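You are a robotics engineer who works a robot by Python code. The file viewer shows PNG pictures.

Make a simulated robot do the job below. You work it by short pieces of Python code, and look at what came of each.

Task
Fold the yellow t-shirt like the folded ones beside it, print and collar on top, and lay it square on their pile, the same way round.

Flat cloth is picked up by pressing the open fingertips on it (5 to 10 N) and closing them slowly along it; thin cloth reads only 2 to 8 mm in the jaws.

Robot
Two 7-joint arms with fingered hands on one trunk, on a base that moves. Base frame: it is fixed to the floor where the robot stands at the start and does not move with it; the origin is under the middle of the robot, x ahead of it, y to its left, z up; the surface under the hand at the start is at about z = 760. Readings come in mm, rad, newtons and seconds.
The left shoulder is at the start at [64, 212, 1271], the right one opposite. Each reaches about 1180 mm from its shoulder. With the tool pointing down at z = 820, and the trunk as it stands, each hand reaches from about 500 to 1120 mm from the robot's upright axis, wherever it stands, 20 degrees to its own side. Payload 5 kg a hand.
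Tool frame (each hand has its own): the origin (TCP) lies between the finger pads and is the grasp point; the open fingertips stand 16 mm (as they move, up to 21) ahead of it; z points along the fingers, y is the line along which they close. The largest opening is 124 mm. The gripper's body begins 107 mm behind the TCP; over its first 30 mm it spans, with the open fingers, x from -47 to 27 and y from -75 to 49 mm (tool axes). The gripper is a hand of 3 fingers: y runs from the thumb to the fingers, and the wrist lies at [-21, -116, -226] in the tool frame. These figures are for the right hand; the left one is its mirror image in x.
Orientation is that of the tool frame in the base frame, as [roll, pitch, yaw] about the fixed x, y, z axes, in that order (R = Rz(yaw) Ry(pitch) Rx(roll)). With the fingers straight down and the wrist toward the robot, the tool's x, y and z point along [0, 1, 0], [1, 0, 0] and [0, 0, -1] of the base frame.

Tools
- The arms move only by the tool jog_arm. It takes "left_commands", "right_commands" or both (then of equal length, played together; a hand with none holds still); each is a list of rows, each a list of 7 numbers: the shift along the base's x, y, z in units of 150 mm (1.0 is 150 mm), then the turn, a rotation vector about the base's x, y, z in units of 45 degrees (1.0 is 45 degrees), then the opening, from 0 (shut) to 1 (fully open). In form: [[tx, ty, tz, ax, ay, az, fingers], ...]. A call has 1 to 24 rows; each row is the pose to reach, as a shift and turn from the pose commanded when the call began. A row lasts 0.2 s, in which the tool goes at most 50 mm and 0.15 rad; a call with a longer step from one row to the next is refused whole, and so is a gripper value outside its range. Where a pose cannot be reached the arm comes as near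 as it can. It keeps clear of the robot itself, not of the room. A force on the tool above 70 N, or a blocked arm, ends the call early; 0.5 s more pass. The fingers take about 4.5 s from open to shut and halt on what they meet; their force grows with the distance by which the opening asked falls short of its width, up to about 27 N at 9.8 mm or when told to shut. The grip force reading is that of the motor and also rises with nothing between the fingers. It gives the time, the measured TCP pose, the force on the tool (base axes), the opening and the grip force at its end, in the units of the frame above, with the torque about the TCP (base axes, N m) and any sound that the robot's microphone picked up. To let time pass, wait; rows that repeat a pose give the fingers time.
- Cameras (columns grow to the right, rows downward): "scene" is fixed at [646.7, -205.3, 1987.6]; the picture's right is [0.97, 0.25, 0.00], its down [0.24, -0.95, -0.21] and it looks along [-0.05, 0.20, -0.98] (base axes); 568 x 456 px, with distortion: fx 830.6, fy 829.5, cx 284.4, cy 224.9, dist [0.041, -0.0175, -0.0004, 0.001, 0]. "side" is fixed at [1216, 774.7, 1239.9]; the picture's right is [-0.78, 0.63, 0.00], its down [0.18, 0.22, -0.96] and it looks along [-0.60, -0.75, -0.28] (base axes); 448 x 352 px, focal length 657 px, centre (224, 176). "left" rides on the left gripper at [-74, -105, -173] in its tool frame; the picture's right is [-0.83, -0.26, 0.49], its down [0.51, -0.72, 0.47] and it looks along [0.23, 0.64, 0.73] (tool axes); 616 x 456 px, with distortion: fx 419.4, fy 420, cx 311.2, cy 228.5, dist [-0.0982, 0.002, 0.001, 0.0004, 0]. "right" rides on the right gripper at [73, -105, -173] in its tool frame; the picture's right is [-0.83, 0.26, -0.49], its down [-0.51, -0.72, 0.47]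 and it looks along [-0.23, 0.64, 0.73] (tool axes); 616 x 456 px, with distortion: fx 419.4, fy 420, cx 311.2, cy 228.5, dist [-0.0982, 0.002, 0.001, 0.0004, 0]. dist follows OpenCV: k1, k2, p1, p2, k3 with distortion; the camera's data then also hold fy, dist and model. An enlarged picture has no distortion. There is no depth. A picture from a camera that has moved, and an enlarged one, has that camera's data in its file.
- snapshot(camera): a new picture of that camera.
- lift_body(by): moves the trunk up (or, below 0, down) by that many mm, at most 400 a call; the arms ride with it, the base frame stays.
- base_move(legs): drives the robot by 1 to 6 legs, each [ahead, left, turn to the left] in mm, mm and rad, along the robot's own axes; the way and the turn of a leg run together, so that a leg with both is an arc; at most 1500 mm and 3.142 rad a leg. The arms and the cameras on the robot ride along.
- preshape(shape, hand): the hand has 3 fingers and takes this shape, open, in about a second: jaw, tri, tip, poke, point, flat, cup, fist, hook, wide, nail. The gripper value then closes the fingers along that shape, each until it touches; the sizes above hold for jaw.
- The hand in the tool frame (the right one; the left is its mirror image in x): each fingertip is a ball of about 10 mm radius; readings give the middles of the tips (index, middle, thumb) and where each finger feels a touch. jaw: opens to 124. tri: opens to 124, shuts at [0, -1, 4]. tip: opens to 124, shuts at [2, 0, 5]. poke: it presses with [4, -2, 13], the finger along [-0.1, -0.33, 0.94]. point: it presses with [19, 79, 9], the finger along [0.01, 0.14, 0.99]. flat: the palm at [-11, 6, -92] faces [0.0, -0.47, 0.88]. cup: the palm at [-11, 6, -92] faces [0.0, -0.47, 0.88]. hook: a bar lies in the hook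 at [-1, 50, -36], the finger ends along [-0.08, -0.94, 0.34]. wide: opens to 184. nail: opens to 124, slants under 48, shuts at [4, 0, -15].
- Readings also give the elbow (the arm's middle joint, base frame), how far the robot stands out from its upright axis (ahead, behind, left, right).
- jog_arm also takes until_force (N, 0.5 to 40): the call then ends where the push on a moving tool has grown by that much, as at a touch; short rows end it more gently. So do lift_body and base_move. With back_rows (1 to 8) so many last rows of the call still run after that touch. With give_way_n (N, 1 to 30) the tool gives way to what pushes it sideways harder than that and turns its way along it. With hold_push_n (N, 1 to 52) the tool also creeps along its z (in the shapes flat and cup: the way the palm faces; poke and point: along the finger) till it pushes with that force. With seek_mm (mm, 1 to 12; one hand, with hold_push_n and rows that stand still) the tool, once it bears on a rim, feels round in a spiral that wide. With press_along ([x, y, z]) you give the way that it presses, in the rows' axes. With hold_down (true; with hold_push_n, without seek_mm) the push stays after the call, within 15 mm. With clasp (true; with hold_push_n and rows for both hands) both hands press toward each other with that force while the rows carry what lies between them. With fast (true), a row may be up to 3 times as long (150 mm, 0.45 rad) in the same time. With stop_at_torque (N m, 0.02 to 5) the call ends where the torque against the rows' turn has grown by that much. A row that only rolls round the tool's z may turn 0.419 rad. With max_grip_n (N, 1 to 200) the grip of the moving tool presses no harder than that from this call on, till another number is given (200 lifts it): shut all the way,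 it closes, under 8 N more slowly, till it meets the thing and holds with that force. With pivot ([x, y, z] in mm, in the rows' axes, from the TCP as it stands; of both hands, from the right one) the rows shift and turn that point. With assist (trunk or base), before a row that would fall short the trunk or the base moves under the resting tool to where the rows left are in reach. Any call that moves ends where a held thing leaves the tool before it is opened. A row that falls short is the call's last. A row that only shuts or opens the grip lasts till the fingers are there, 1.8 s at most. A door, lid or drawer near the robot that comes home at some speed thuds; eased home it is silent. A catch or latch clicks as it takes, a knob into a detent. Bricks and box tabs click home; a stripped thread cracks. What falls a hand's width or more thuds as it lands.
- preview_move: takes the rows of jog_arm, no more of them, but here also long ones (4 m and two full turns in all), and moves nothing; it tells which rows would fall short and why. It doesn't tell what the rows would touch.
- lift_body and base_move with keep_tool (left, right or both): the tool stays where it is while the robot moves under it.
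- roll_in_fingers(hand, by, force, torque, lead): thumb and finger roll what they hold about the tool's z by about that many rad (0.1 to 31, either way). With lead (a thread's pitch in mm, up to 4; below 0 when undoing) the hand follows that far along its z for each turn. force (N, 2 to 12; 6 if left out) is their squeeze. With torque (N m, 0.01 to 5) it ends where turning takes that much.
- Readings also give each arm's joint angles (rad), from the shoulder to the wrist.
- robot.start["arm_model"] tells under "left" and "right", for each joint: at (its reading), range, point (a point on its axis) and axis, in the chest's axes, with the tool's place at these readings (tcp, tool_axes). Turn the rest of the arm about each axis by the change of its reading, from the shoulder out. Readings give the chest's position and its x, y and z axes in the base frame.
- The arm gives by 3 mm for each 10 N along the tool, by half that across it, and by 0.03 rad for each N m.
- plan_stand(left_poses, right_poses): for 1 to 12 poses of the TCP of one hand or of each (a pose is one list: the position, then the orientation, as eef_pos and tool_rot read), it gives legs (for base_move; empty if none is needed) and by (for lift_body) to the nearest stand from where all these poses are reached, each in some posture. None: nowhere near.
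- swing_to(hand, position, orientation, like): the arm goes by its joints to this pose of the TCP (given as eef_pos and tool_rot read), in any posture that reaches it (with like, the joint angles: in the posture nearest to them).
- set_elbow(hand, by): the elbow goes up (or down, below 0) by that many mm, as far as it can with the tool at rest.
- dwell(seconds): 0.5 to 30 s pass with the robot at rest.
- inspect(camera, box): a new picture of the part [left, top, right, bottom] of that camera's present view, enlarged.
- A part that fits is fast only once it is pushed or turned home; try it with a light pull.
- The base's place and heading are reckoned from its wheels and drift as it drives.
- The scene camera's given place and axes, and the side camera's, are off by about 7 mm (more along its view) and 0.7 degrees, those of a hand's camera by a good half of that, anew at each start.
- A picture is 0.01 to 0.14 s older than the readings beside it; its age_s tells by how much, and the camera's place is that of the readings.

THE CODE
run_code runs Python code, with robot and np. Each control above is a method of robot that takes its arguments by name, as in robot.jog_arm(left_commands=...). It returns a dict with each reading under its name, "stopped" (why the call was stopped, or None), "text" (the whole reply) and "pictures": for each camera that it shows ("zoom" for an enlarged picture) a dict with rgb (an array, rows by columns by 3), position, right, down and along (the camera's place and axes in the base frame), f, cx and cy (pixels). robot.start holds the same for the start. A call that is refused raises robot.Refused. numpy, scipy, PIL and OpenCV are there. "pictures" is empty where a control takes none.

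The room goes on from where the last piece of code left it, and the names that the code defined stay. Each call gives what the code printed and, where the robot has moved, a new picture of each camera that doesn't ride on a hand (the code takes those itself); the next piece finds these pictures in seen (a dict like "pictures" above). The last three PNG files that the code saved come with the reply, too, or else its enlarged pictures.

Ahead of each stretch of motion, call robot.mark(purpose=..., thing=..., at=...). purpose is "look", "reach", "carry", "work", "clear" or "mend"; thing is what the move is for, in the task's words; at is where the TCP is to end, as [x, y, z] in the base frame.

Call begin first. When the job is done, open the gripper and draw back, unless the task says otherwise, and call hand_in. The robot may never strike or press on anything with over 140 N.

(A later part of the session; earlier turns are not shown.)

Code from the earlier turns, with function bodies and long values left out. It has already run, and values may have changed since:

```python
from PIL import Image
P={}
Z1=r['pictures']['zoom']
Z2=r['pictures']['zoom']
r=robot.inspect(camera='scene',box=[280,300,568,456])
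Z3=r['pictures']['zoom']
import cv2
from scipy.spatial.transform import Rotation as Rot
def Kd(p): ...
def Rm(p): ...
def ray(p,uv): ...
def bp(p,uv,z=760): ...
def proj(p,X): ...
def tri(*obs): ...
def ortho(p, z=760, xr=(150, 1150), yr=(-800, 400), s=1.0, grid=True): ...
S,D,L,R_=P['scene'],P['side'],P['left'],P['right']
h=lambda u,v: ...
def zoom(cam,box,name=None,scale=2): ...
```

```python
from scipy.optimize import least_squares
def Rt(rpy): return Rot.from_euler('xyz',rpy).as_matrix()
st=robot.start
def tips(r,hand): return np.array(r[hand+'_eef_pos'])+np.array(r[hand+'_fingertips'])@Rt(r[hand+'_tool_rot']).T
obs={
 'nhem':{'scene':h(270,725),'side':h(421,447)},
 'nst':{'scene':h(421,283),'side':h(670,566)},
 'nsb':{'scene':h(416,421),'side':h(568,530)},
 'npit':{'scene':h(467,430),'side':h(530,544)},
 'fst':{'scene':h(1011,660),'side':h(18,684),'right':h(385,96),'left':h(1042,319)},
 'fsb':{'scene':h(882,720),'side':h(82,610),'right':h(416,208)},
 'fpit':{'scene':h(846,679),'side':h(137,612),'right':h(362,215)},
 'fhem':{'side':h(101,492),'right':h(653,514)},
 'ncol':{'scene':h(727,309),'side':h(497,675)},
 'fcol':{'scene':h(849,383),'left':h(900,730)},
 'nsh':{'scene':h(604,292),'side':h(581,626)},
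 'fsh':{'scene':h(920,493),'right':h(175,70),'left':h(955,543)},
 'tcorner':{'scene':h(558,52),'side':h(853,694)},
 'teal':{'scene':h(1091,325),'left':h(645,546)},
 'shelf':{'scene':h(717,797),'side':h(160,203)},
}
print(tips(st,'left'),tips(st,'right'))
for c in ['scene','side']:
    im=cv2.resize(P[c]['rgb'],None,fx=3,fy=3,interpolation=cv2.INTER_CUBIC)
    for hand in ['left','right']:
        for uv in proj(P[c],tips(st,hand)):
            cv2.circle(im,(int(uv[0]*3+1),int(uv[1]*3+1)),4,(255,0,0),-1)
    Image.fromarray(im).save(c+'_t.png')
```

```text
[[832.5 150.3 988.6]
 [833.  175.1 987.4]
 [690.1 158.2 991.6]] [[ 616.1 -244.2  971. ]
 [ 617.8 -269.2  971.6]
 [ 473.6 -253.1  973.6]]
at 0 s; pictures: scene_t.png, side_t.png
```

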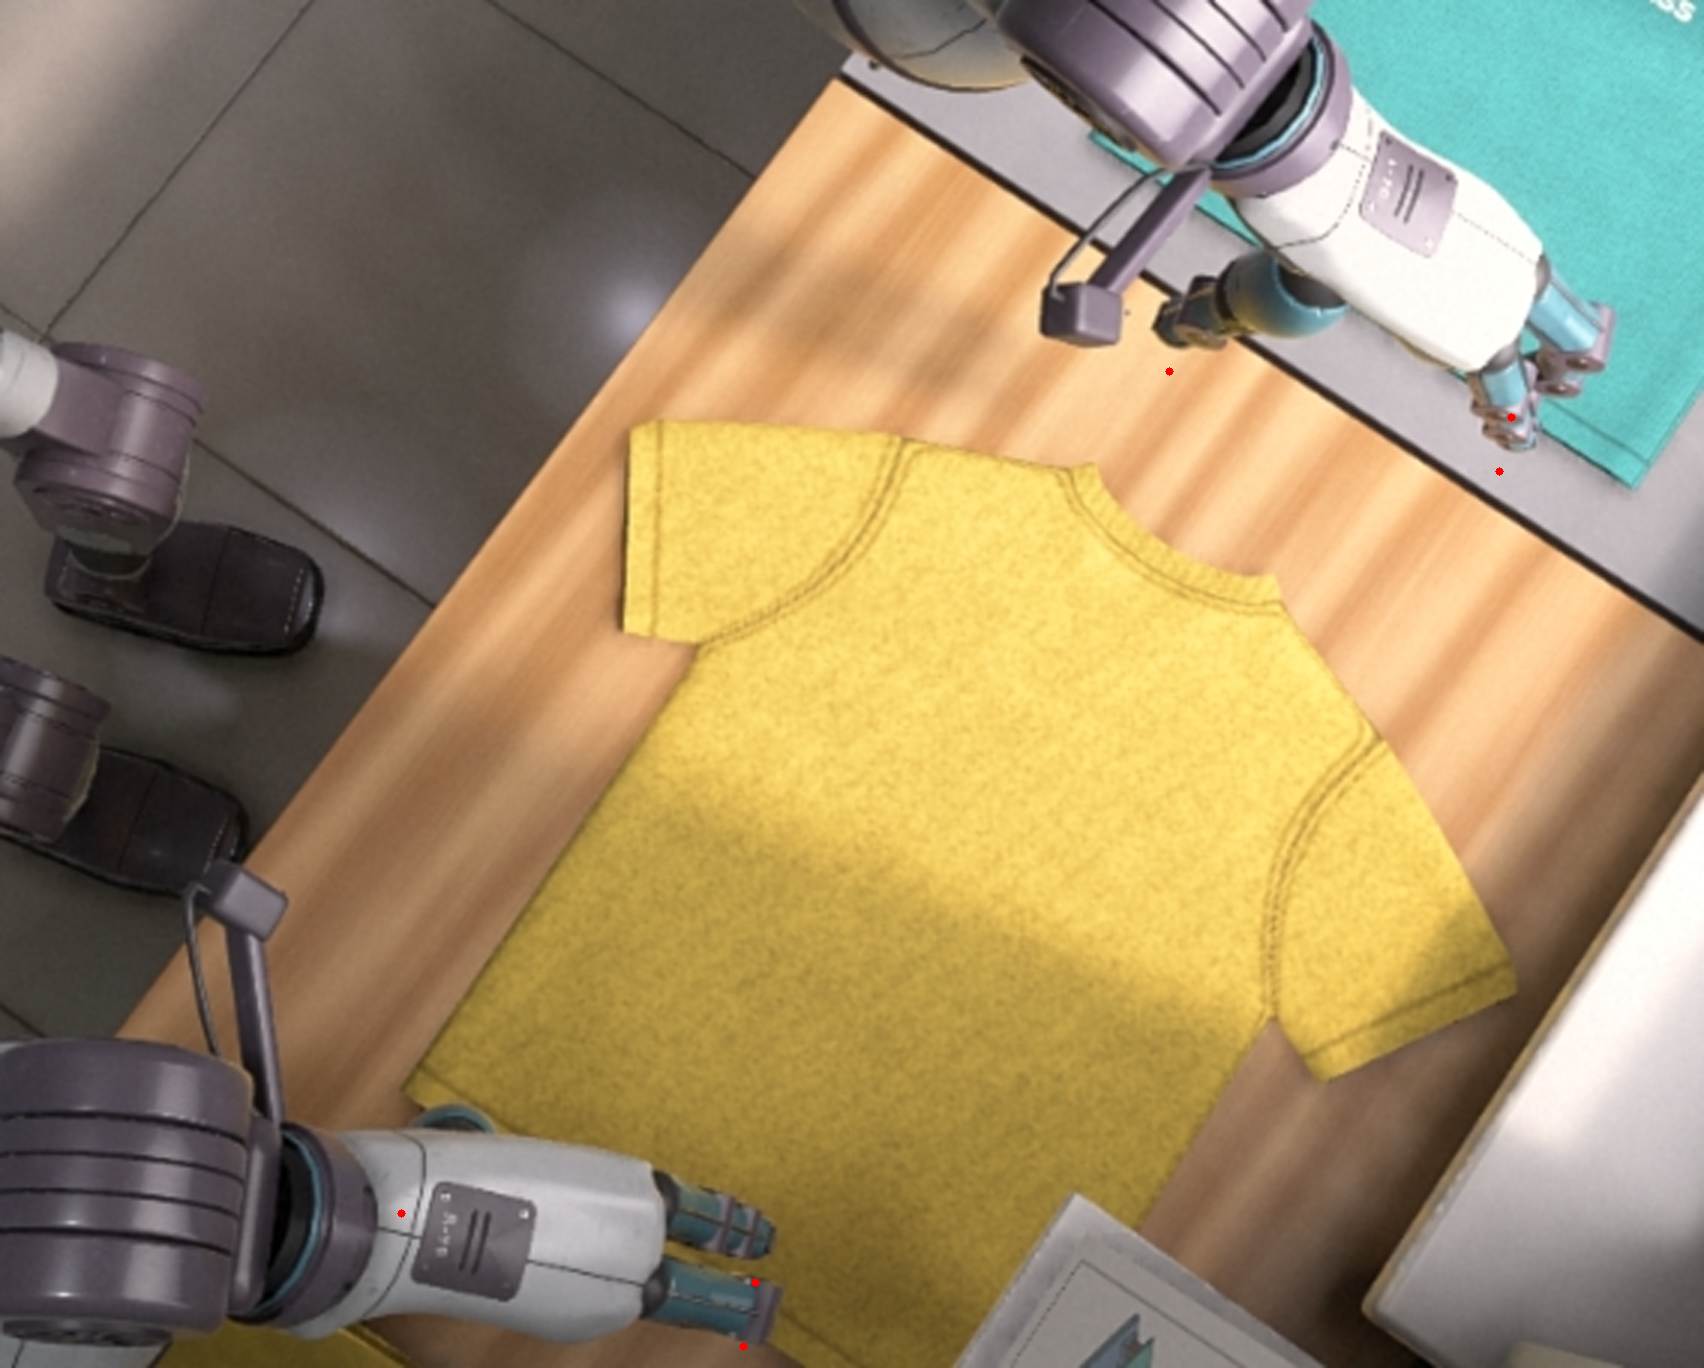

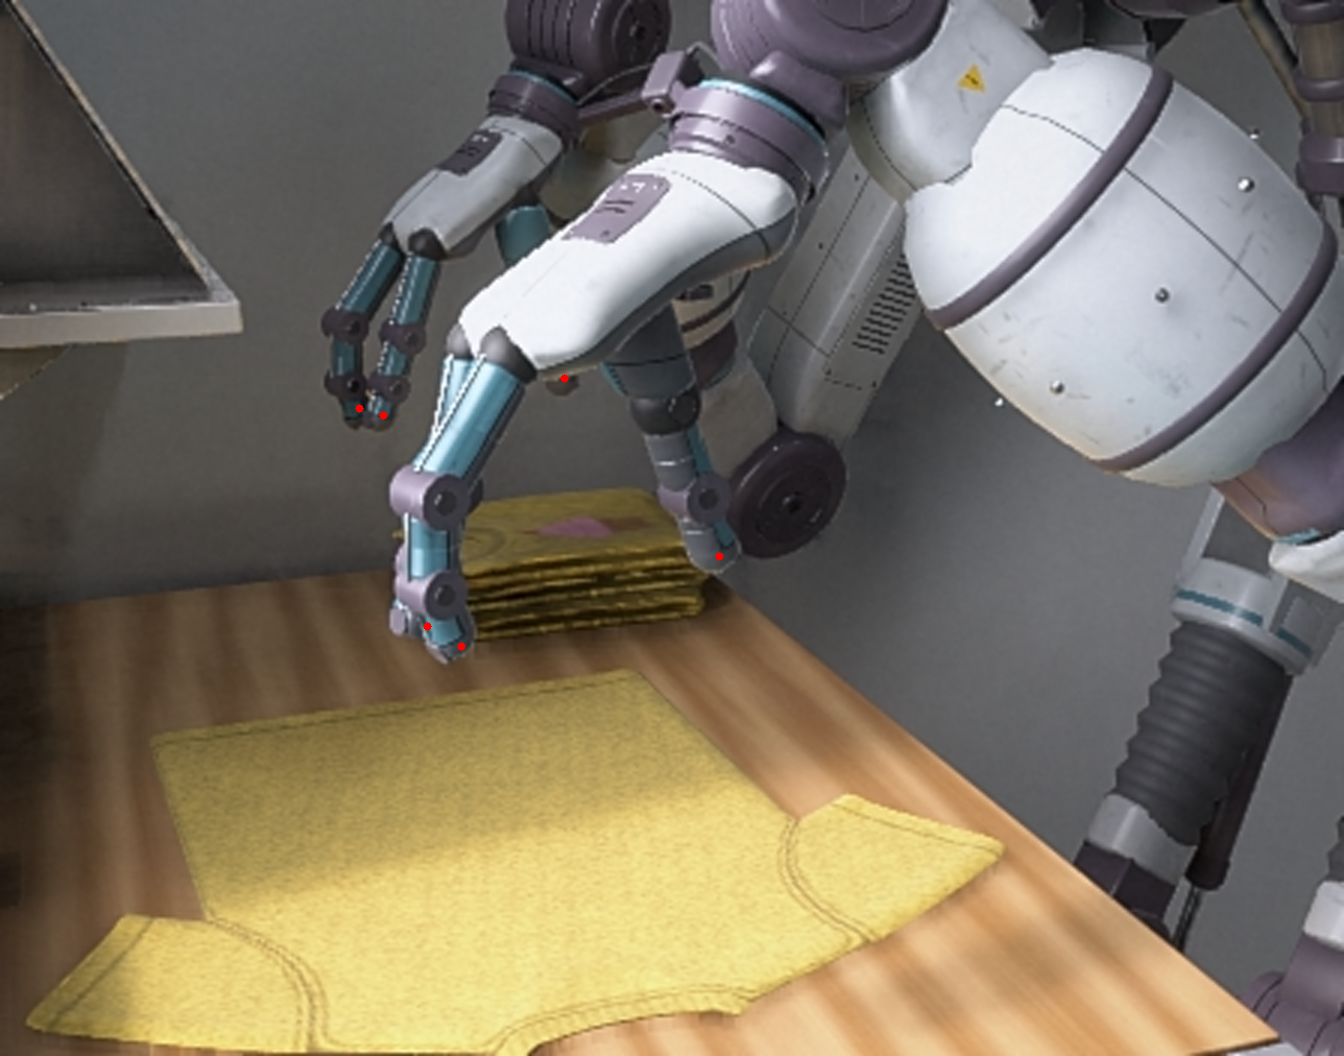

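```python
h3=lambda u,v:((u+.5)/3-.5,(v+.5)/3-.5)
TL,TR=tips(st,'left'),tips(st,'right')
known=[('scene',TL[2],h3(1175,328),3),('scene',TL[0],h3(1505,428),3),('scene',TR[0],h3(757,1238),3),
       ('side',TL[2],h3(714,550),3),('side',TL[1],h3(451,636),3),('side',TL[0],h3(421,617),3),('side',TR[0],h3(380,411),2),('side',TR[1],h3(357,408),2),('side',TR[2],h3(562,379),2)]
cams=['scene','side','left','right']
def corr(p,x):
    q=dict(p); R=Rm(p); dR=Rot.from_rotvec(x[3:]).as_matrix()
    R2=dR@R   # correction in camera axes
    q['right'],q['down'],q['along']=R2; q['position']=np.array(p['position'])+R.T@x[:3]; return q
names=list(obs)
X0=np.array([tri(*[(P[c],uv) for c,uv in obs[n].items()])[0] for n in names])
def res(x):
    C={c:corr(P[c],x[6*i:6*i+6]) for i,c in enumerate(cams)}
    zt=x[24]; X=x[25:].reshape(-1,3); r=[]
    for i,c in enumerate(cams):
        k=1 if i<2 else 0.65
        r+=list(x[6*i:6*i+3]/(np.array([5,5,8])*k)); r+=list(x[6*i+3:6*i+6]/(0.009*k))
    for n,Xi in zip(names,X):
        for c,uv in obs[n].items(): r+=list((proj(C[c],Xi)[0]-uv)/0.8)
        if n=='tcorner': r.append((Xi[2]-zt)/1)
        elif n not in('shelf','teal'): r.append((Xi[2]-zt-3)/1.5)
    for c,Xk,uv,s in known: r+=list((proj(C[c],Xk)[0]-uv)/s)
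    r.append((zt-760)/6)
    return np.array(r)
sol=least_squares(res,np.r_[np.zeros(24),760,X0.ravel()],x_scale=np.r_[np.tile([5,5,5,.01,.01,.01],4),1,np.ones(X0.size)],loss='soft_l1')
x=sol.x; CX={c:x[6*i:6*i+6] for i,c in enumerate(cams)}
for c in cams: print(c,CX[c][:3],np.degrees(CX[c][3:]).round(2))
print('zt',x[24],'cost',sol.cost, np.abs(sol.fun).max())
PT=dict(zip(names,x[25:].reshape(-1,3)))
C={c:corr(P[c],CX[c]) for c in cams}
a=PT['npit']-PT['nhem']; b=PT['fpit']-PT['fhem']; c_=PT['fhem']-PT['nhem']; d_=PT['fst']-PT['nst']
print(np.degrees([np.arctan2(a[1],a[0])-np.pi/2,np.arctan2(b[1],b[0])-np.pi/2,np.arctan2(c_[1],c_[0]),np.arctan2(d_[1],d_[0])]))
TH=np.radians(-19.0); U=np.array([np.cos(TH),np.sin(TH),0]); V=np.array([-np.sin(TH),np.cos(TH),0]); Zv=np.array([0,0,1.])
B=np.array([U,V,Zv])
uvz=lambda X:np.array(X)@B.T
xyz=lambda *a:np.array(a[0] if len(a)==1 else a,float)@B
for n in names: print(n,PT[n],uvz(PT[n]))
def orth(p,z=763,ur=(300,1000),vr=(-450,480),s=0.7,grid=50):
    us=np.arange(ur[1],ur[0],-s); vs=np.arange(vr[1],vr[0],-s)
    Vv,Uu=np.meshgrid(vs,us)
    uv=proj(p,xyz(np.c_[Uu.ravel(),Vv.ravel(),np.full(Uu.size,z)])).astype(np.float32)
    im=cv2.remap(p['rgb'],uv[:,0].reshape(Uu.shape),uv[:,1].reshape(Uu.shape),cv2.INTER_CUBIC)
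    if grid:
        g=im.copy()
        for x in range(int(np.ceil(ur[0]/grid))*grid,ur[1],grid):
            r=int(round((ur[1]-x)/s)); cv2.line(g,(0,r),(im.shape[1],r),(0,0,255),1)
        for y in range(int(np.ceil(vr[0]/grid))*grid,vr[1],grid):
            c=int(round((vr[1]-y)/s)); cv2.line(g,(c,0),(c,im.shape[0]),(0,0,255),1)
        im=cv2.addWeighted(im,0.65,g,0.35,0)
        for x in range(int(np.ceil(ur[0]/grid))*grid,ur[1],grid): cv2.putText(im,str(x),(2,int((ur[1]-x)/s)-2),0,0.45,(255,0,0),1)
        for y in range(int(np.ceil(vr[0]/grid))*grid,vr[1],grid): cv2.putText(im,str(y),(int((vr[1]-y)/s)+2,12),0,0.45,(255,0,0),1)
    return im
Image.fromarray(orth(C['scene'])).save('o1.png');Image.fromarray(orth(C['side'])).save('o2.png');Image.fromarray(orth(C['side'],z=825,ur=(300,750),vr=(-450,0),s=0.5)).save('o3.png')
```

```text
scene [-0.7  1.7  4.7] [ 0.9 -0.   0.8]
side [-0.3  0.8 -3.5] [ 0.1 -0.1 -0.1]
left [ 0.4 -2.8 -3.6] [-0.1  0.1  0.1]
right [-2.   5.3 -1.9] [0.3 0.5 0.1]
zt 760.8410570126293 cost 19.316284215060243 3.191334698617183
[-17.5 -18.9 -18.2 -18.2]
nhem [ 432.2 -227.   764.1] [482.5 -73.9 764.1]
nst [445.4 121.3 763.3] [381.6 259.7 763.3]
nsb [469.9  17.6 764.7] [438.5 169.6 764.7]
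npit [510.1  19.8 764.7] [475.8 184.8 764.7]
fst [938.5 -41.2 763.6] [900.8 266.6 763.6]
fsb [ 857.8 -108.1  764.7] [846.3 177.  764.7]
fpit [826.  -85.2 763.5] [808.7 188.4 763.5]
fhem [ 742.5 -329.   763.8] [809.1 -69.3 763.8]
ncol [674.6 162.7 763.8] [584.8 373.5 763.8]
fcol [777.2 130.1 763.7] [692.5 376.1 763.7]
nsh [580.7 151.  764.6] [499.9 331.9 764.6]
fsh [848.   62.8 762.8] [781.3 335.5 762.8]
tcorner [496.5 331.9 760.3] [361.4 475.5 760.3]
teal [944.6 221.8 758.6] [821.  517.2 758.6]
shelf [ 729.4 -195.3 1055.9] [ 753.2   52.8 1055.9]
at 0 s; pictures: o1.png, o2.png, o3.png
```

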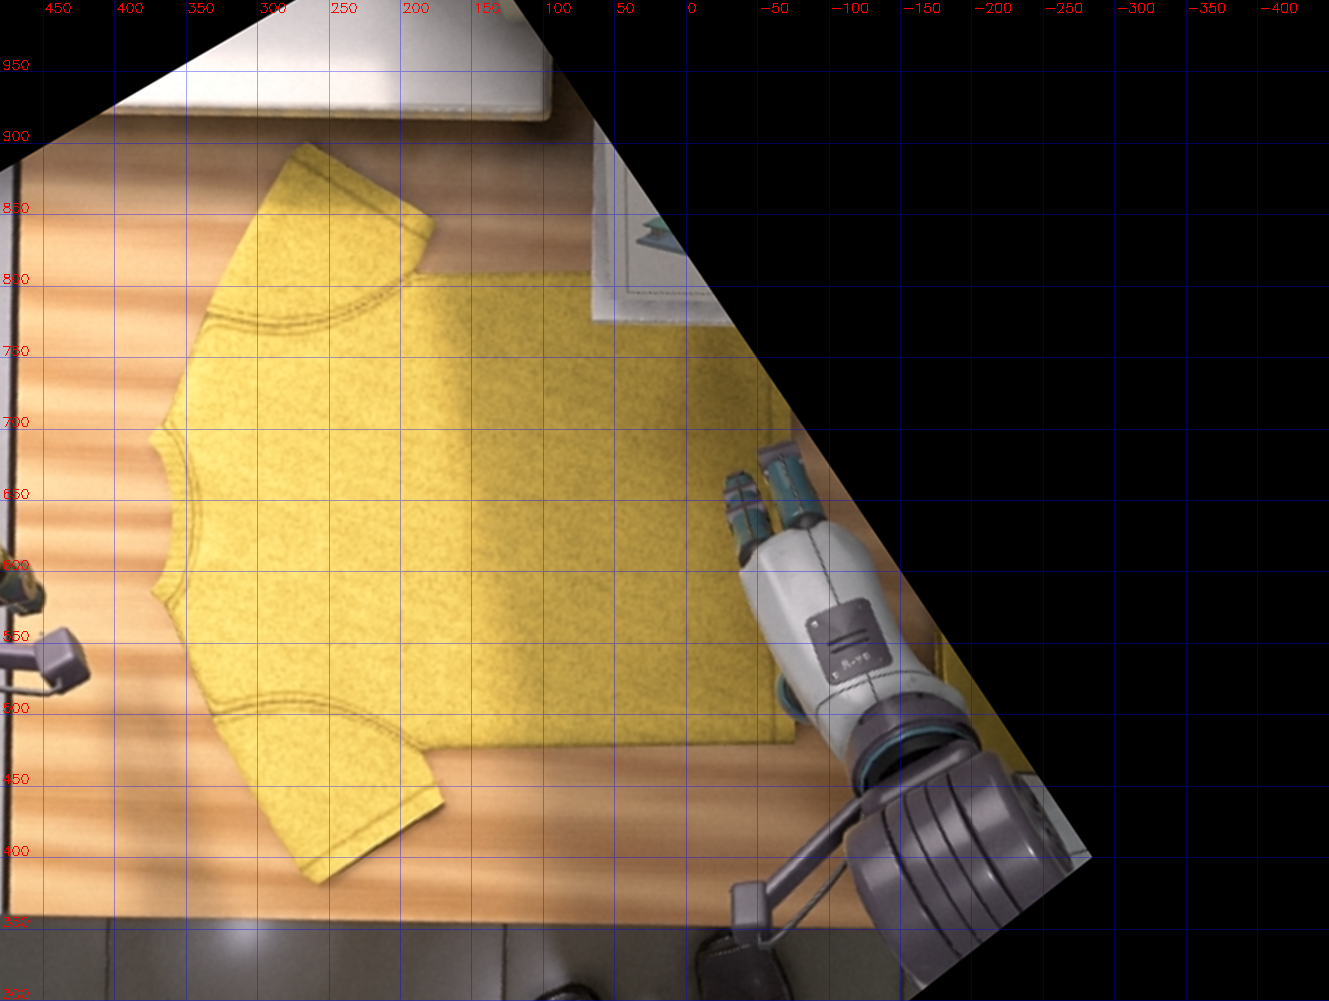

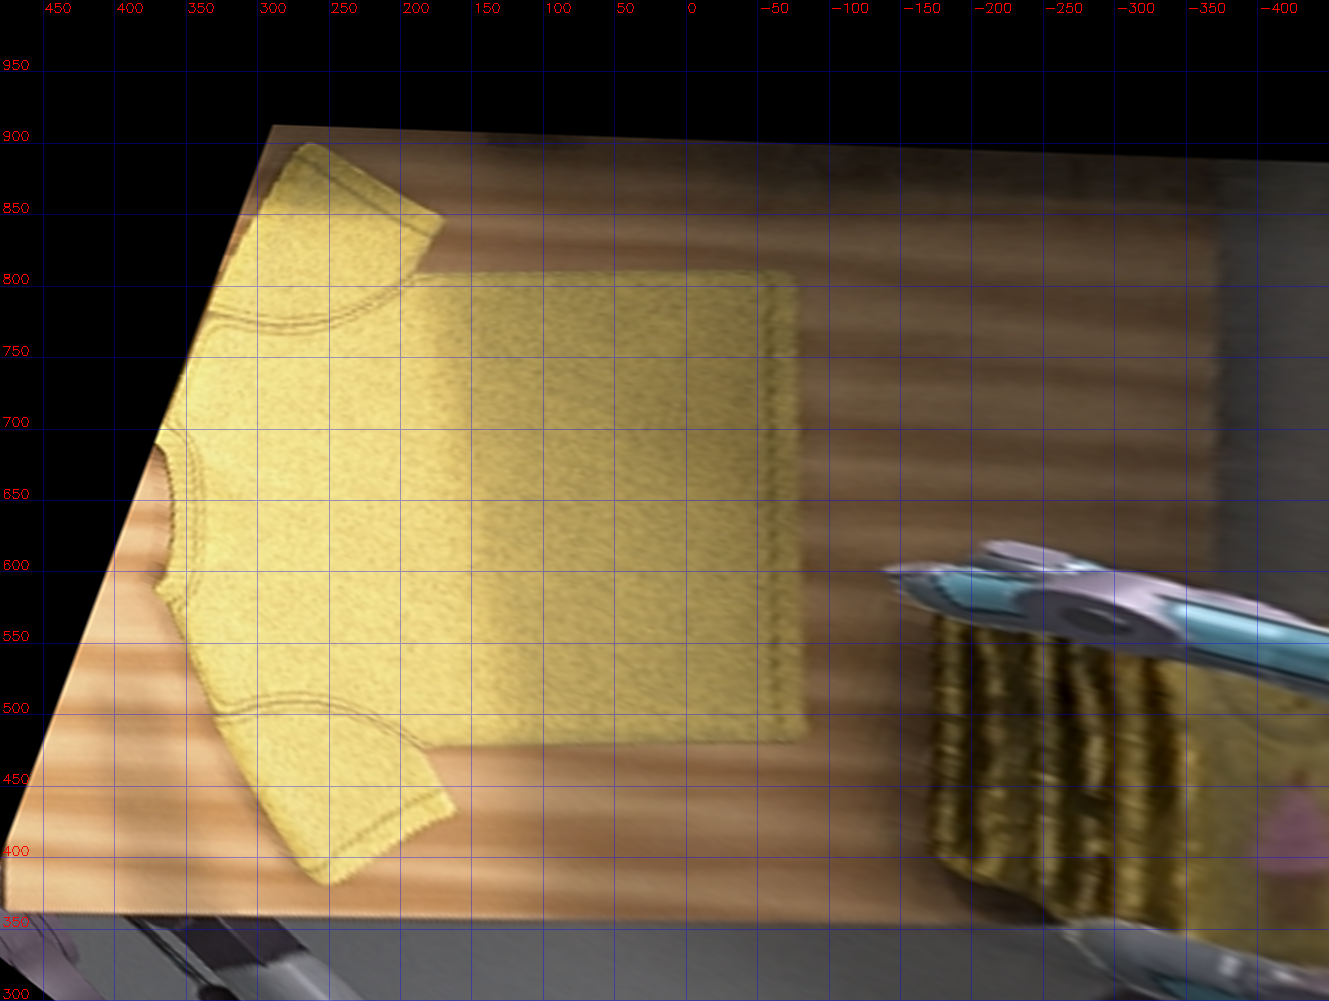

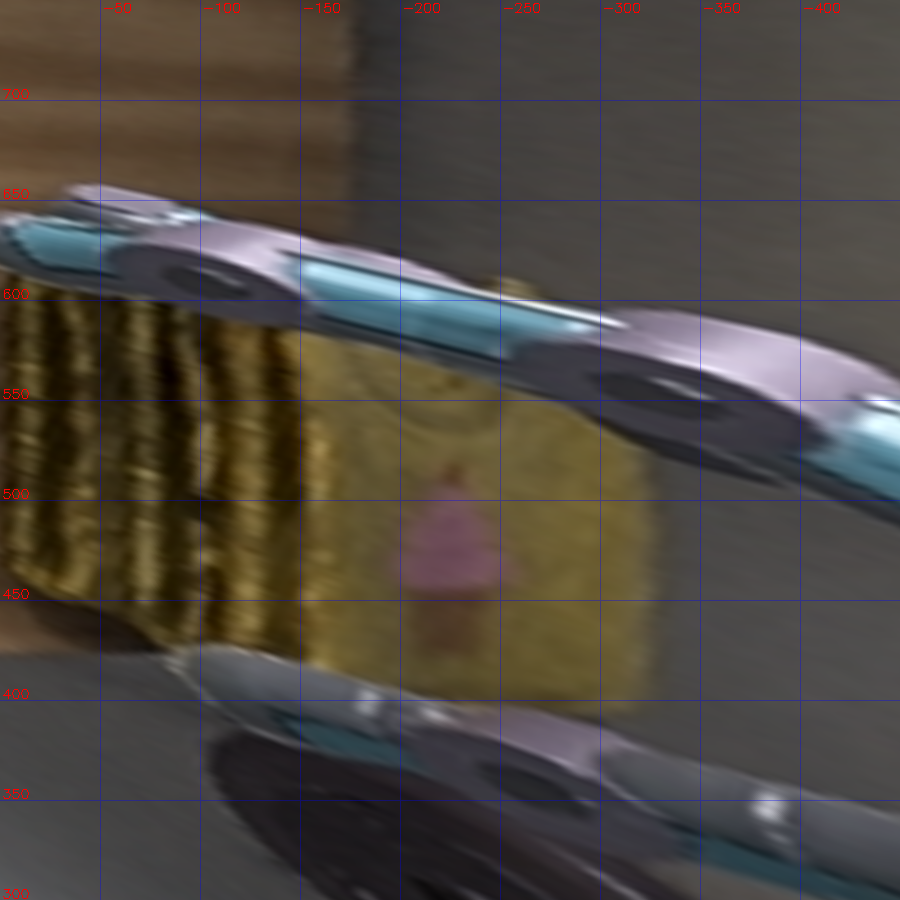

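```python
def gam(im,g=0.55): return (255*(im/255.)**g).astype(np.uint8)
Za=zoom('side',[0,60,230,240]); Image.fromarray(cv2.resize(gam(Za['rgb']),None,fx=2.5,fy=2.5,interpolation=cv2.INTER_CUBIC)).save('z1.png')
Zb=zoom('side',[200,130,448,352]); Image.fromarray(cv2.resize(gam(Zb['rgb']),None,fx=2.5,fy=2.5,interpolation=cv2.INTER_CUBIC)).save('z2.png')
Zc=zoom('right',[400,280,616,456]); Image.fromarray(cv2.resize(gam(Zc['rgb']),None,fx=1.5,fy=1.5,interpolation=cv2.INTER_CUBIC)).save('z3.png')
print(uvz(st['right_elbow']),uvz(st['left_elbow']),uvz(st['right_eef_pos']),uvz(st['left_eef_pos']))
```

```text
[ 306.7 -297.6  841. ] [221.9 492.  948.9] [598.7 -62.  975.6] [668.7 398.4 993.5]
at 0 s; pictures: z1.png, z2.png, z3.png
```

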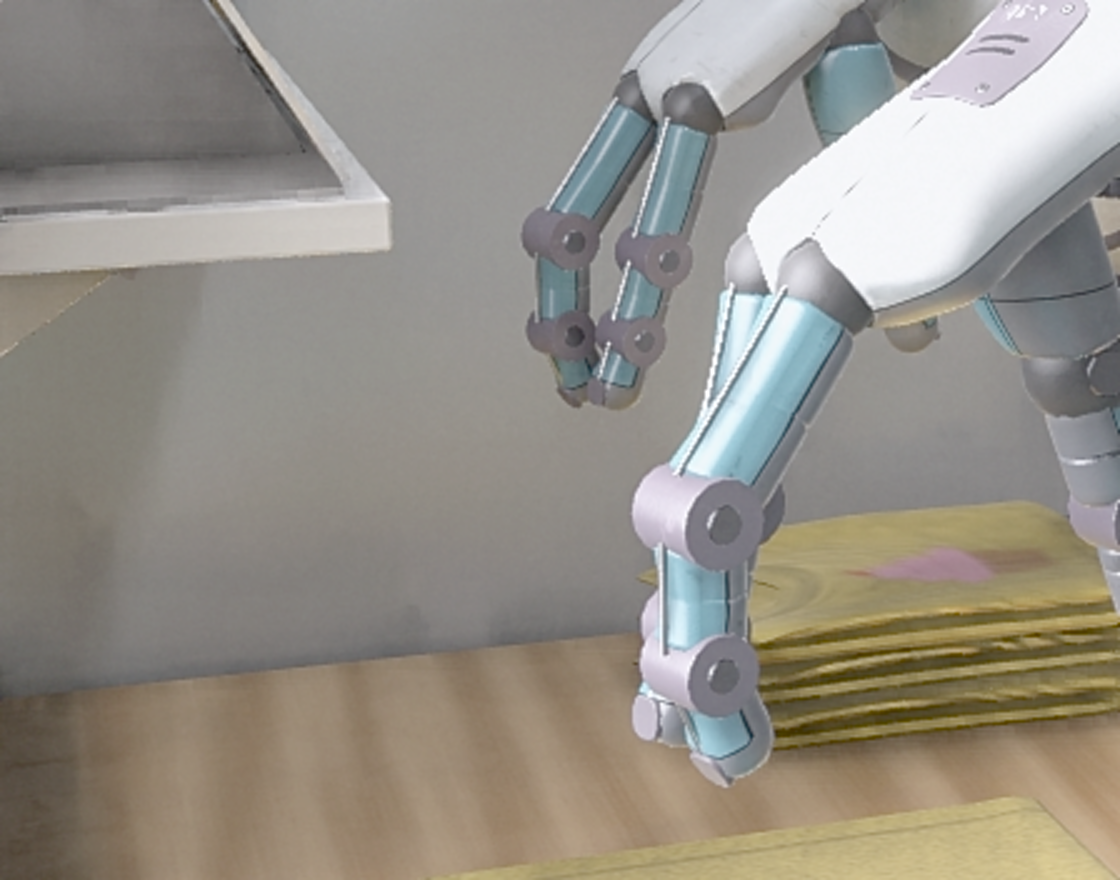

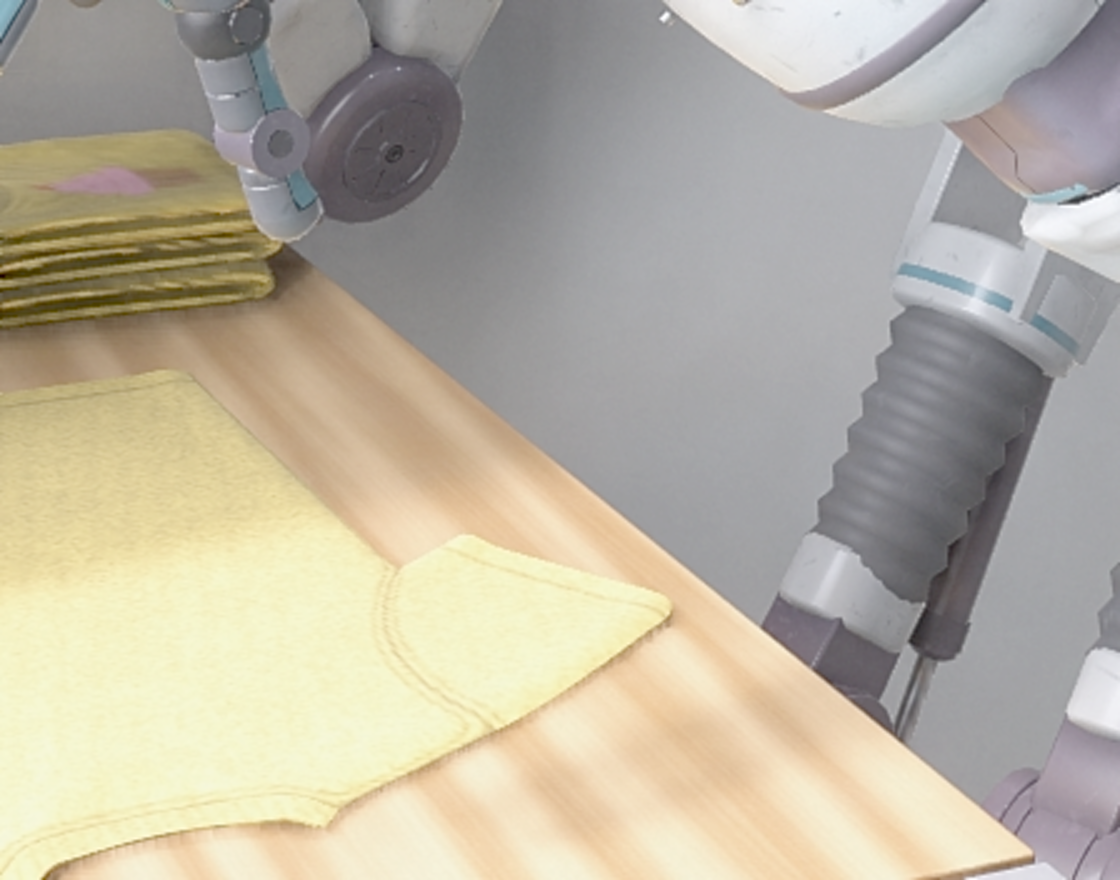

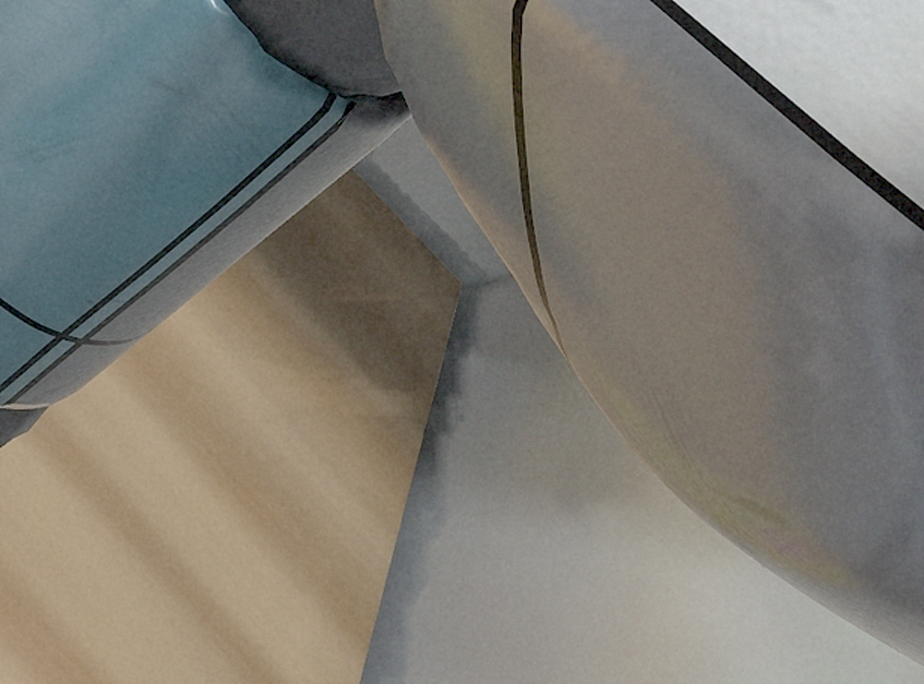

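```python
Za=zoom('right',[250,40,370,130],'z1.png',1); Zb=zoom('scene',[430,385,520,456],'z2.png',1); Zc=zoom('right',[300,0,616,200],'z3.png',1)
print(Za['rgb'].shape,Zb['rgb'].shape,Zc['rgb'].shape)
r=robot.preview_move(right_commands=[[0.5,0,-1,0,0,0,0.4]])
print(r['text']); print(r.keys())
```

```text
(456, 616, 3) (453, 568, 3) (456, 616, 3)
every row is in reach
right fingertips at the last pose, as now bent (base frame): [[692.0, -244.0, 822.0], [693.0, -269.0, 821.0], [549.0, -254.0, 823.0]]
dict_keys(['stopped', 'text', 'every row is in reach', 'right fingertips at the last pose, as now bent (base frame)', 'pictures'])
at 0 s; pictures: scene, side, z1.png, z2.png, z3.png
```

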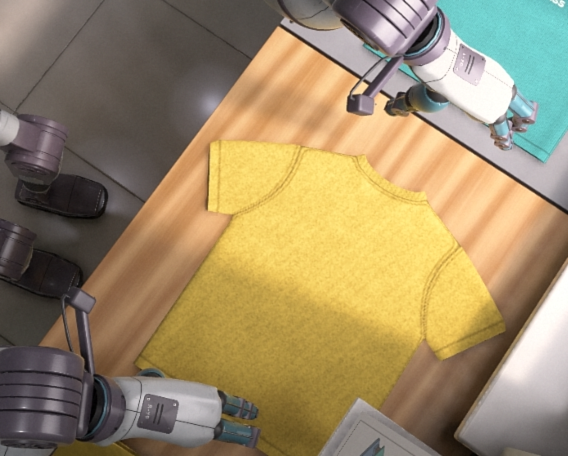

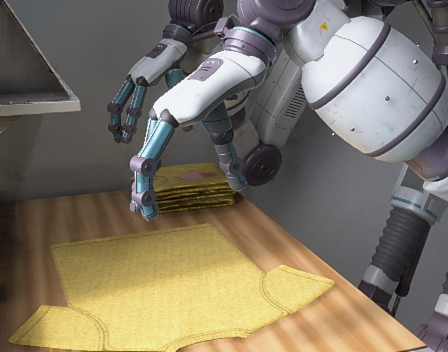

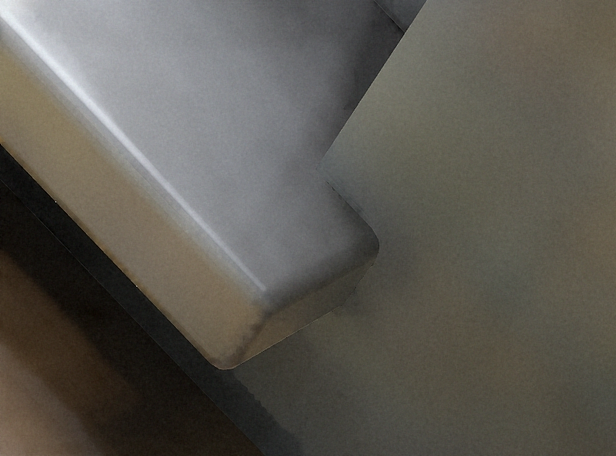

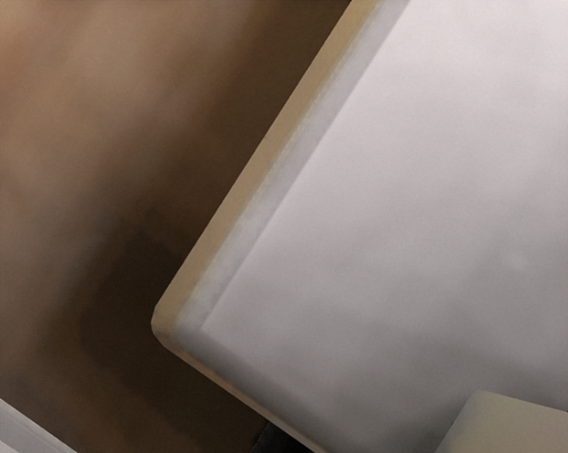

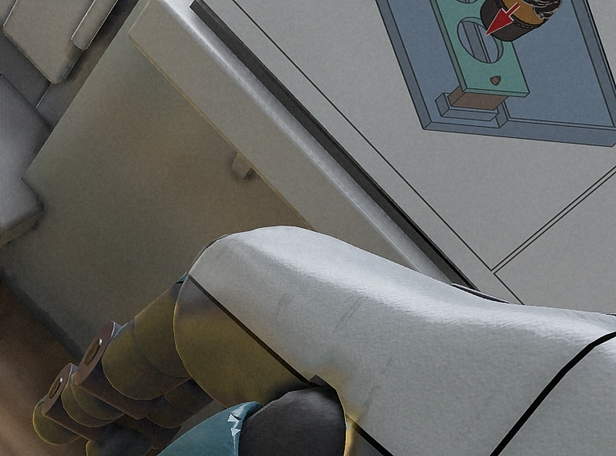

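```python
def cc(p,cam): return corr(p,CX[cam])
A_,B_,C_=cc(Za,'right'),cc(Zb,'scene'),cc(Zc,'right')
for nm,o in [('sill bottom',[(A_,(222,369)),(B_,(151,323))]),('sill top',[(A_,(267,291)),(B_,(203,331))]),
             ('shelf top',[(C['scene'],h(717,797)),(C['side'],h(160,203))]),('shelf bot',[(C_,(129,36)),(C['side'],h(161,221))])]:
    X,e=tri(*o); print(nm,uvz(X),e)
def bpl(p,uv,axis,val):
    o,v=ray(p,uv); o=uvz(o); v=uvz(v); return o+v*(val-o[axis])/v[axis]
print('bracket',[bpl(C_,(243,170),2,z) for z in (1038,1020,1000,980)])
print('bracket side',bpl(C['side'],h(48,231),2,1038),[bpl(C['side'],h(0,268),1,v) for v in (0,-30,-60)])
print('table back corner',bpl(C['right'],h(1033,710),2,761))
Zp=cc(zoom('side',[175,155,255,218]),'side'); Zq=cc(zoom('side',[125,155,205,218]),'side')
print('pile bottom left edge',bpl(Zq,h(380,648),2,761),bpl(Zp,h(560,580),2,761))
for v in (-172,-180):
    print('fold end',bpl(Zp,h(668,515),1,v),'top left',bpl(Zp,h(560,305),1,v),bpl(Zq,h(340,410),1,v))
for z in (812,817,822):
    print(z,'right top',bpl(Zp,h(400,84),2,z),bpl(Zq,h(600,113),2,z),'cherry',bpl(Zq,h(575,248),2,z),'collar tip',bpl(Zq,h(64,263),2,z),'neck',bpl(Zq,h(393,295),2,z),'frost',bpl(Zq,h(770,191),2,z),bpl(Zq,h(850,268),2,z))
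print('scene pile edge',[bpl(C['scene'],h(235,886),2,z) for z in (770,812)],[bpl(C['scene'],h(275,910),2,z) for z in (770,812)])
```

```text
sill bottom [909.9  95.  802.1] [0.4, 0.4]
sill top [915.1  98.2 826.8] [0.4, 0.4]
shelf top [ 753.1   52.8 1055.9] [0.3, 0.3]
shelf bot [ 752.7   51.6 1040.8] [0.0, 0.0]
bracket [array([ 749.9,  -12.3, 1038. ]), array([ 796. ,   -9.4, 1020. ]), array([ 847.2,   -6.1, 1000. ]), array([898.4,  -2.9, 980. ])]
bracket side [ 841.9   47.8 1038. ] [array([ 880.2,    0. , 1000.7]), array([879.7, -30. , 994.3]), array([879.2, -60. , 988. ])]
table back corner [ 948.1 -382.5  761. ]
pile bottom left edge [ 566.6 -183.2  761. ] [ 417.8 -170.8  761. ]
fold end [ 394.2 -172.   771.5] top left [ 417.2 -172.   818. ] [ 575.8 -172.   814. ]
fold end [ 391.1 -180.   768.7] top left [ 414.3 -180.   815.4] [ 573.8 -180.   811.4]
812 right top [ 384.9 -362.2  812. ] [ 466.7 -366.9  812. ] cherry [ 501.2 -268.   812. ] collar tip [ 602.3 -294.3  812. ] neck [ 545.  -248.6  812. ] frost [ 450.6 -294.5  812. ] [ 452.7 -234.3  812. ]
817 right top [ 390.9 -344.7  817. ] [ 471.7 -349.4  817. ] cherry [ 505.9 -251.6  817. ] collar tip [ 605.7 -277.7  817. ] neck [ 549.2 -232.5  817. ] frost [ 455.9 -277.8  817. ] [ 457.9 -218.4  817. ]
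822 right top [ 396.9 -327.3  822. ] [ 476.8 -331.9  822. ] cherry [ 510.5 -235.3  822. ] collar tip [ 609.2 -261.   822. ] neck [ 553.3 -216.4  822. ] frost [ 461.1 -261.2  822. ] [ 463.1 -202.4  822. ]
scene pile edge [array([ 528.3, -177.3,  770. ]), array([ 533.5, -170.6,  812. ])] [array([ 561.3, -174.8,  770. ]), array([ 565.3, -168.2,  812. ])]
at 0 s; pictures: 020_zoom.png, 021_zoom.png
```

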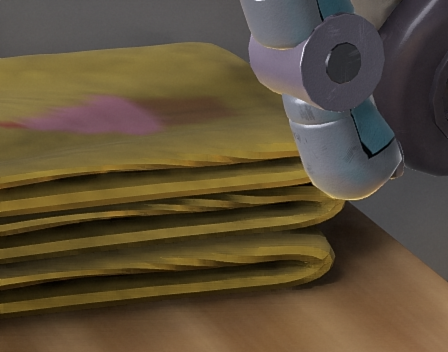

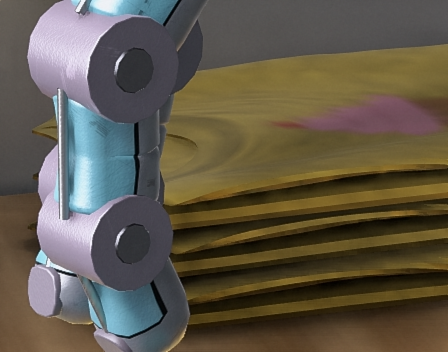

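```python
tgt=xyz(-90,150,0); th=np.radians(-19)
c,s=np.cos(-th/2),np.sin(-th/2); k=(th/2)/np.sin(th/2)
leg=[k*(c*tgt[0]-s*tgt[1]),k*(s*tgt[0]+c*tgt[1]),th]; print(tgt,leg)
robot.mark(purpose='reach',thing='yellow t-shirt',at=[float(a) for a in xyz(456,-103,976)])
r=robot.base_move(legs=[[float(a) for a in leg]]); print(r['text']); last=r
```

```text
[-36.3 171.1   0. ] [np.float64(-64.30279093679215), np.float64(163.54545306740377), np.float64(-0.33161255787892263)]
t: 2.3
left_eef_pos: [736.4, 68.4, 993.1]
left_tool_rot: [-3.135, -0.005, 1.243]
left_wrist_force: [0.3, -0.2, 0.0]
left_wrist_torque: [0.03, 0.07, -0.02]
left_grip_width: 123.6
left_grasp_force: 0.0
left_shape: jaw
left_fingertips: [[-8.9, 70.5, 4.3], [15.9, 71.1, 5.6], [-0.6, -71.9, 2.4]]
left_joint angles: [1.11, 0.419, -0.438, 1.922, 0.403, -1.766, 0.539]
left_elbow: [441.0, 418.0, 949.1]
right_eef_pos: [397.6, -251.6, 975.1]
right_tool_rot: [3.138, -0.002, 1.244]
right_wrist_force: [0.2, 0.1, 0.3]
right_wrist_torque: [-0.02, 0.06, -0.02]
right_grip_width: 123.6
right_grasp_force: 0.1
right_shape: jaw
right_fingertips: [[8.9, 70.2, 5.0], [-16.1, 71.8, 4.4], [0.8, -72.3, 1.6]]
right_joint angles: [0.635, 0.36, 0.026, 2.459, 0.37, -1.974, 0.281]
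right_elbow: [21.8, -256.2, 841.0]
trunk travel left (down, up): [-463.0, 101.0]
robot x, y, heading: [-35.2, 167.6, -0.334]
stands out: [860.0, 260.0, 480.0, 460.0]
chest position: [7.5, 151.0, 1279.2]
chest axes: [[0.8613, -0.2963, -0.4127], [0.3256, 0.9455, 0.0007], [0.39, -0.135, 0.9109]]
at 2 s; pictures: scene, side
```

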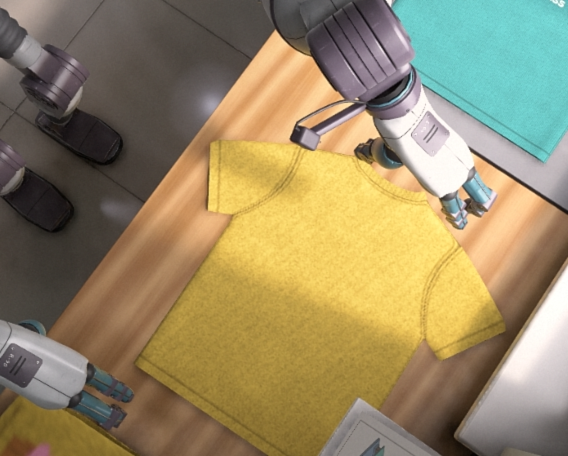

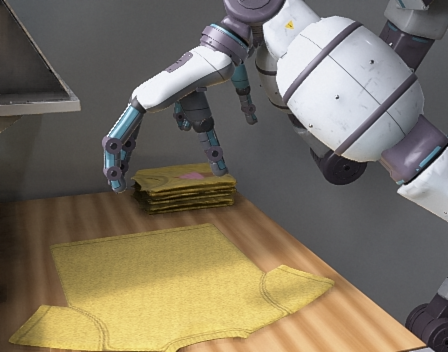

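```python
def snap(cam,name=None,scale=2,g=None):
    p=robot.snapshot(camera=cam)['pictures'][cam]
    if name:
        a=p['rgb'] if g is None else gam(p['rgb'],g)
        Image.fromarray(cv2.resize(a,None,fx=scale,fy=scale,interpolation=cv2.INTER_CUBIC)).save(name)
    return p
P1={c:snap(c) for c in cams}; r1=last
Zs=zoom('side',[125,140,245,234]); Image.fromarray(cv2.resize(gam(Zs['rgb'],0.7),None,fx=3,fy=3,interpolation=cv2.INTER_CUBIC)).save('z1.png')
Zt=zoom('scene',[0,340,145,456]); Image.fromarray(cv2.resize(gam(Zt['rgb'],0.7),None,fx=2,fy=2,interpolation=cv2.INTER_CUBIC)).save('z2.png')
Image.fromarray(cv2.resize(gam(P1['right']['rgb'],0.7),None,fx=2,fy=2,interpolation=cv2.INTER_CUBIC)).save('z3.png')
Image.fromarray(cv2.resize(P1['left']['rgb'],None,fx=2,fy=2,interpolation=cv2.INTER_CUBIC)).save('l1.png') if False else None
```

```text
at 2 s; pictures: z1.png, z2.png, z3.png
```

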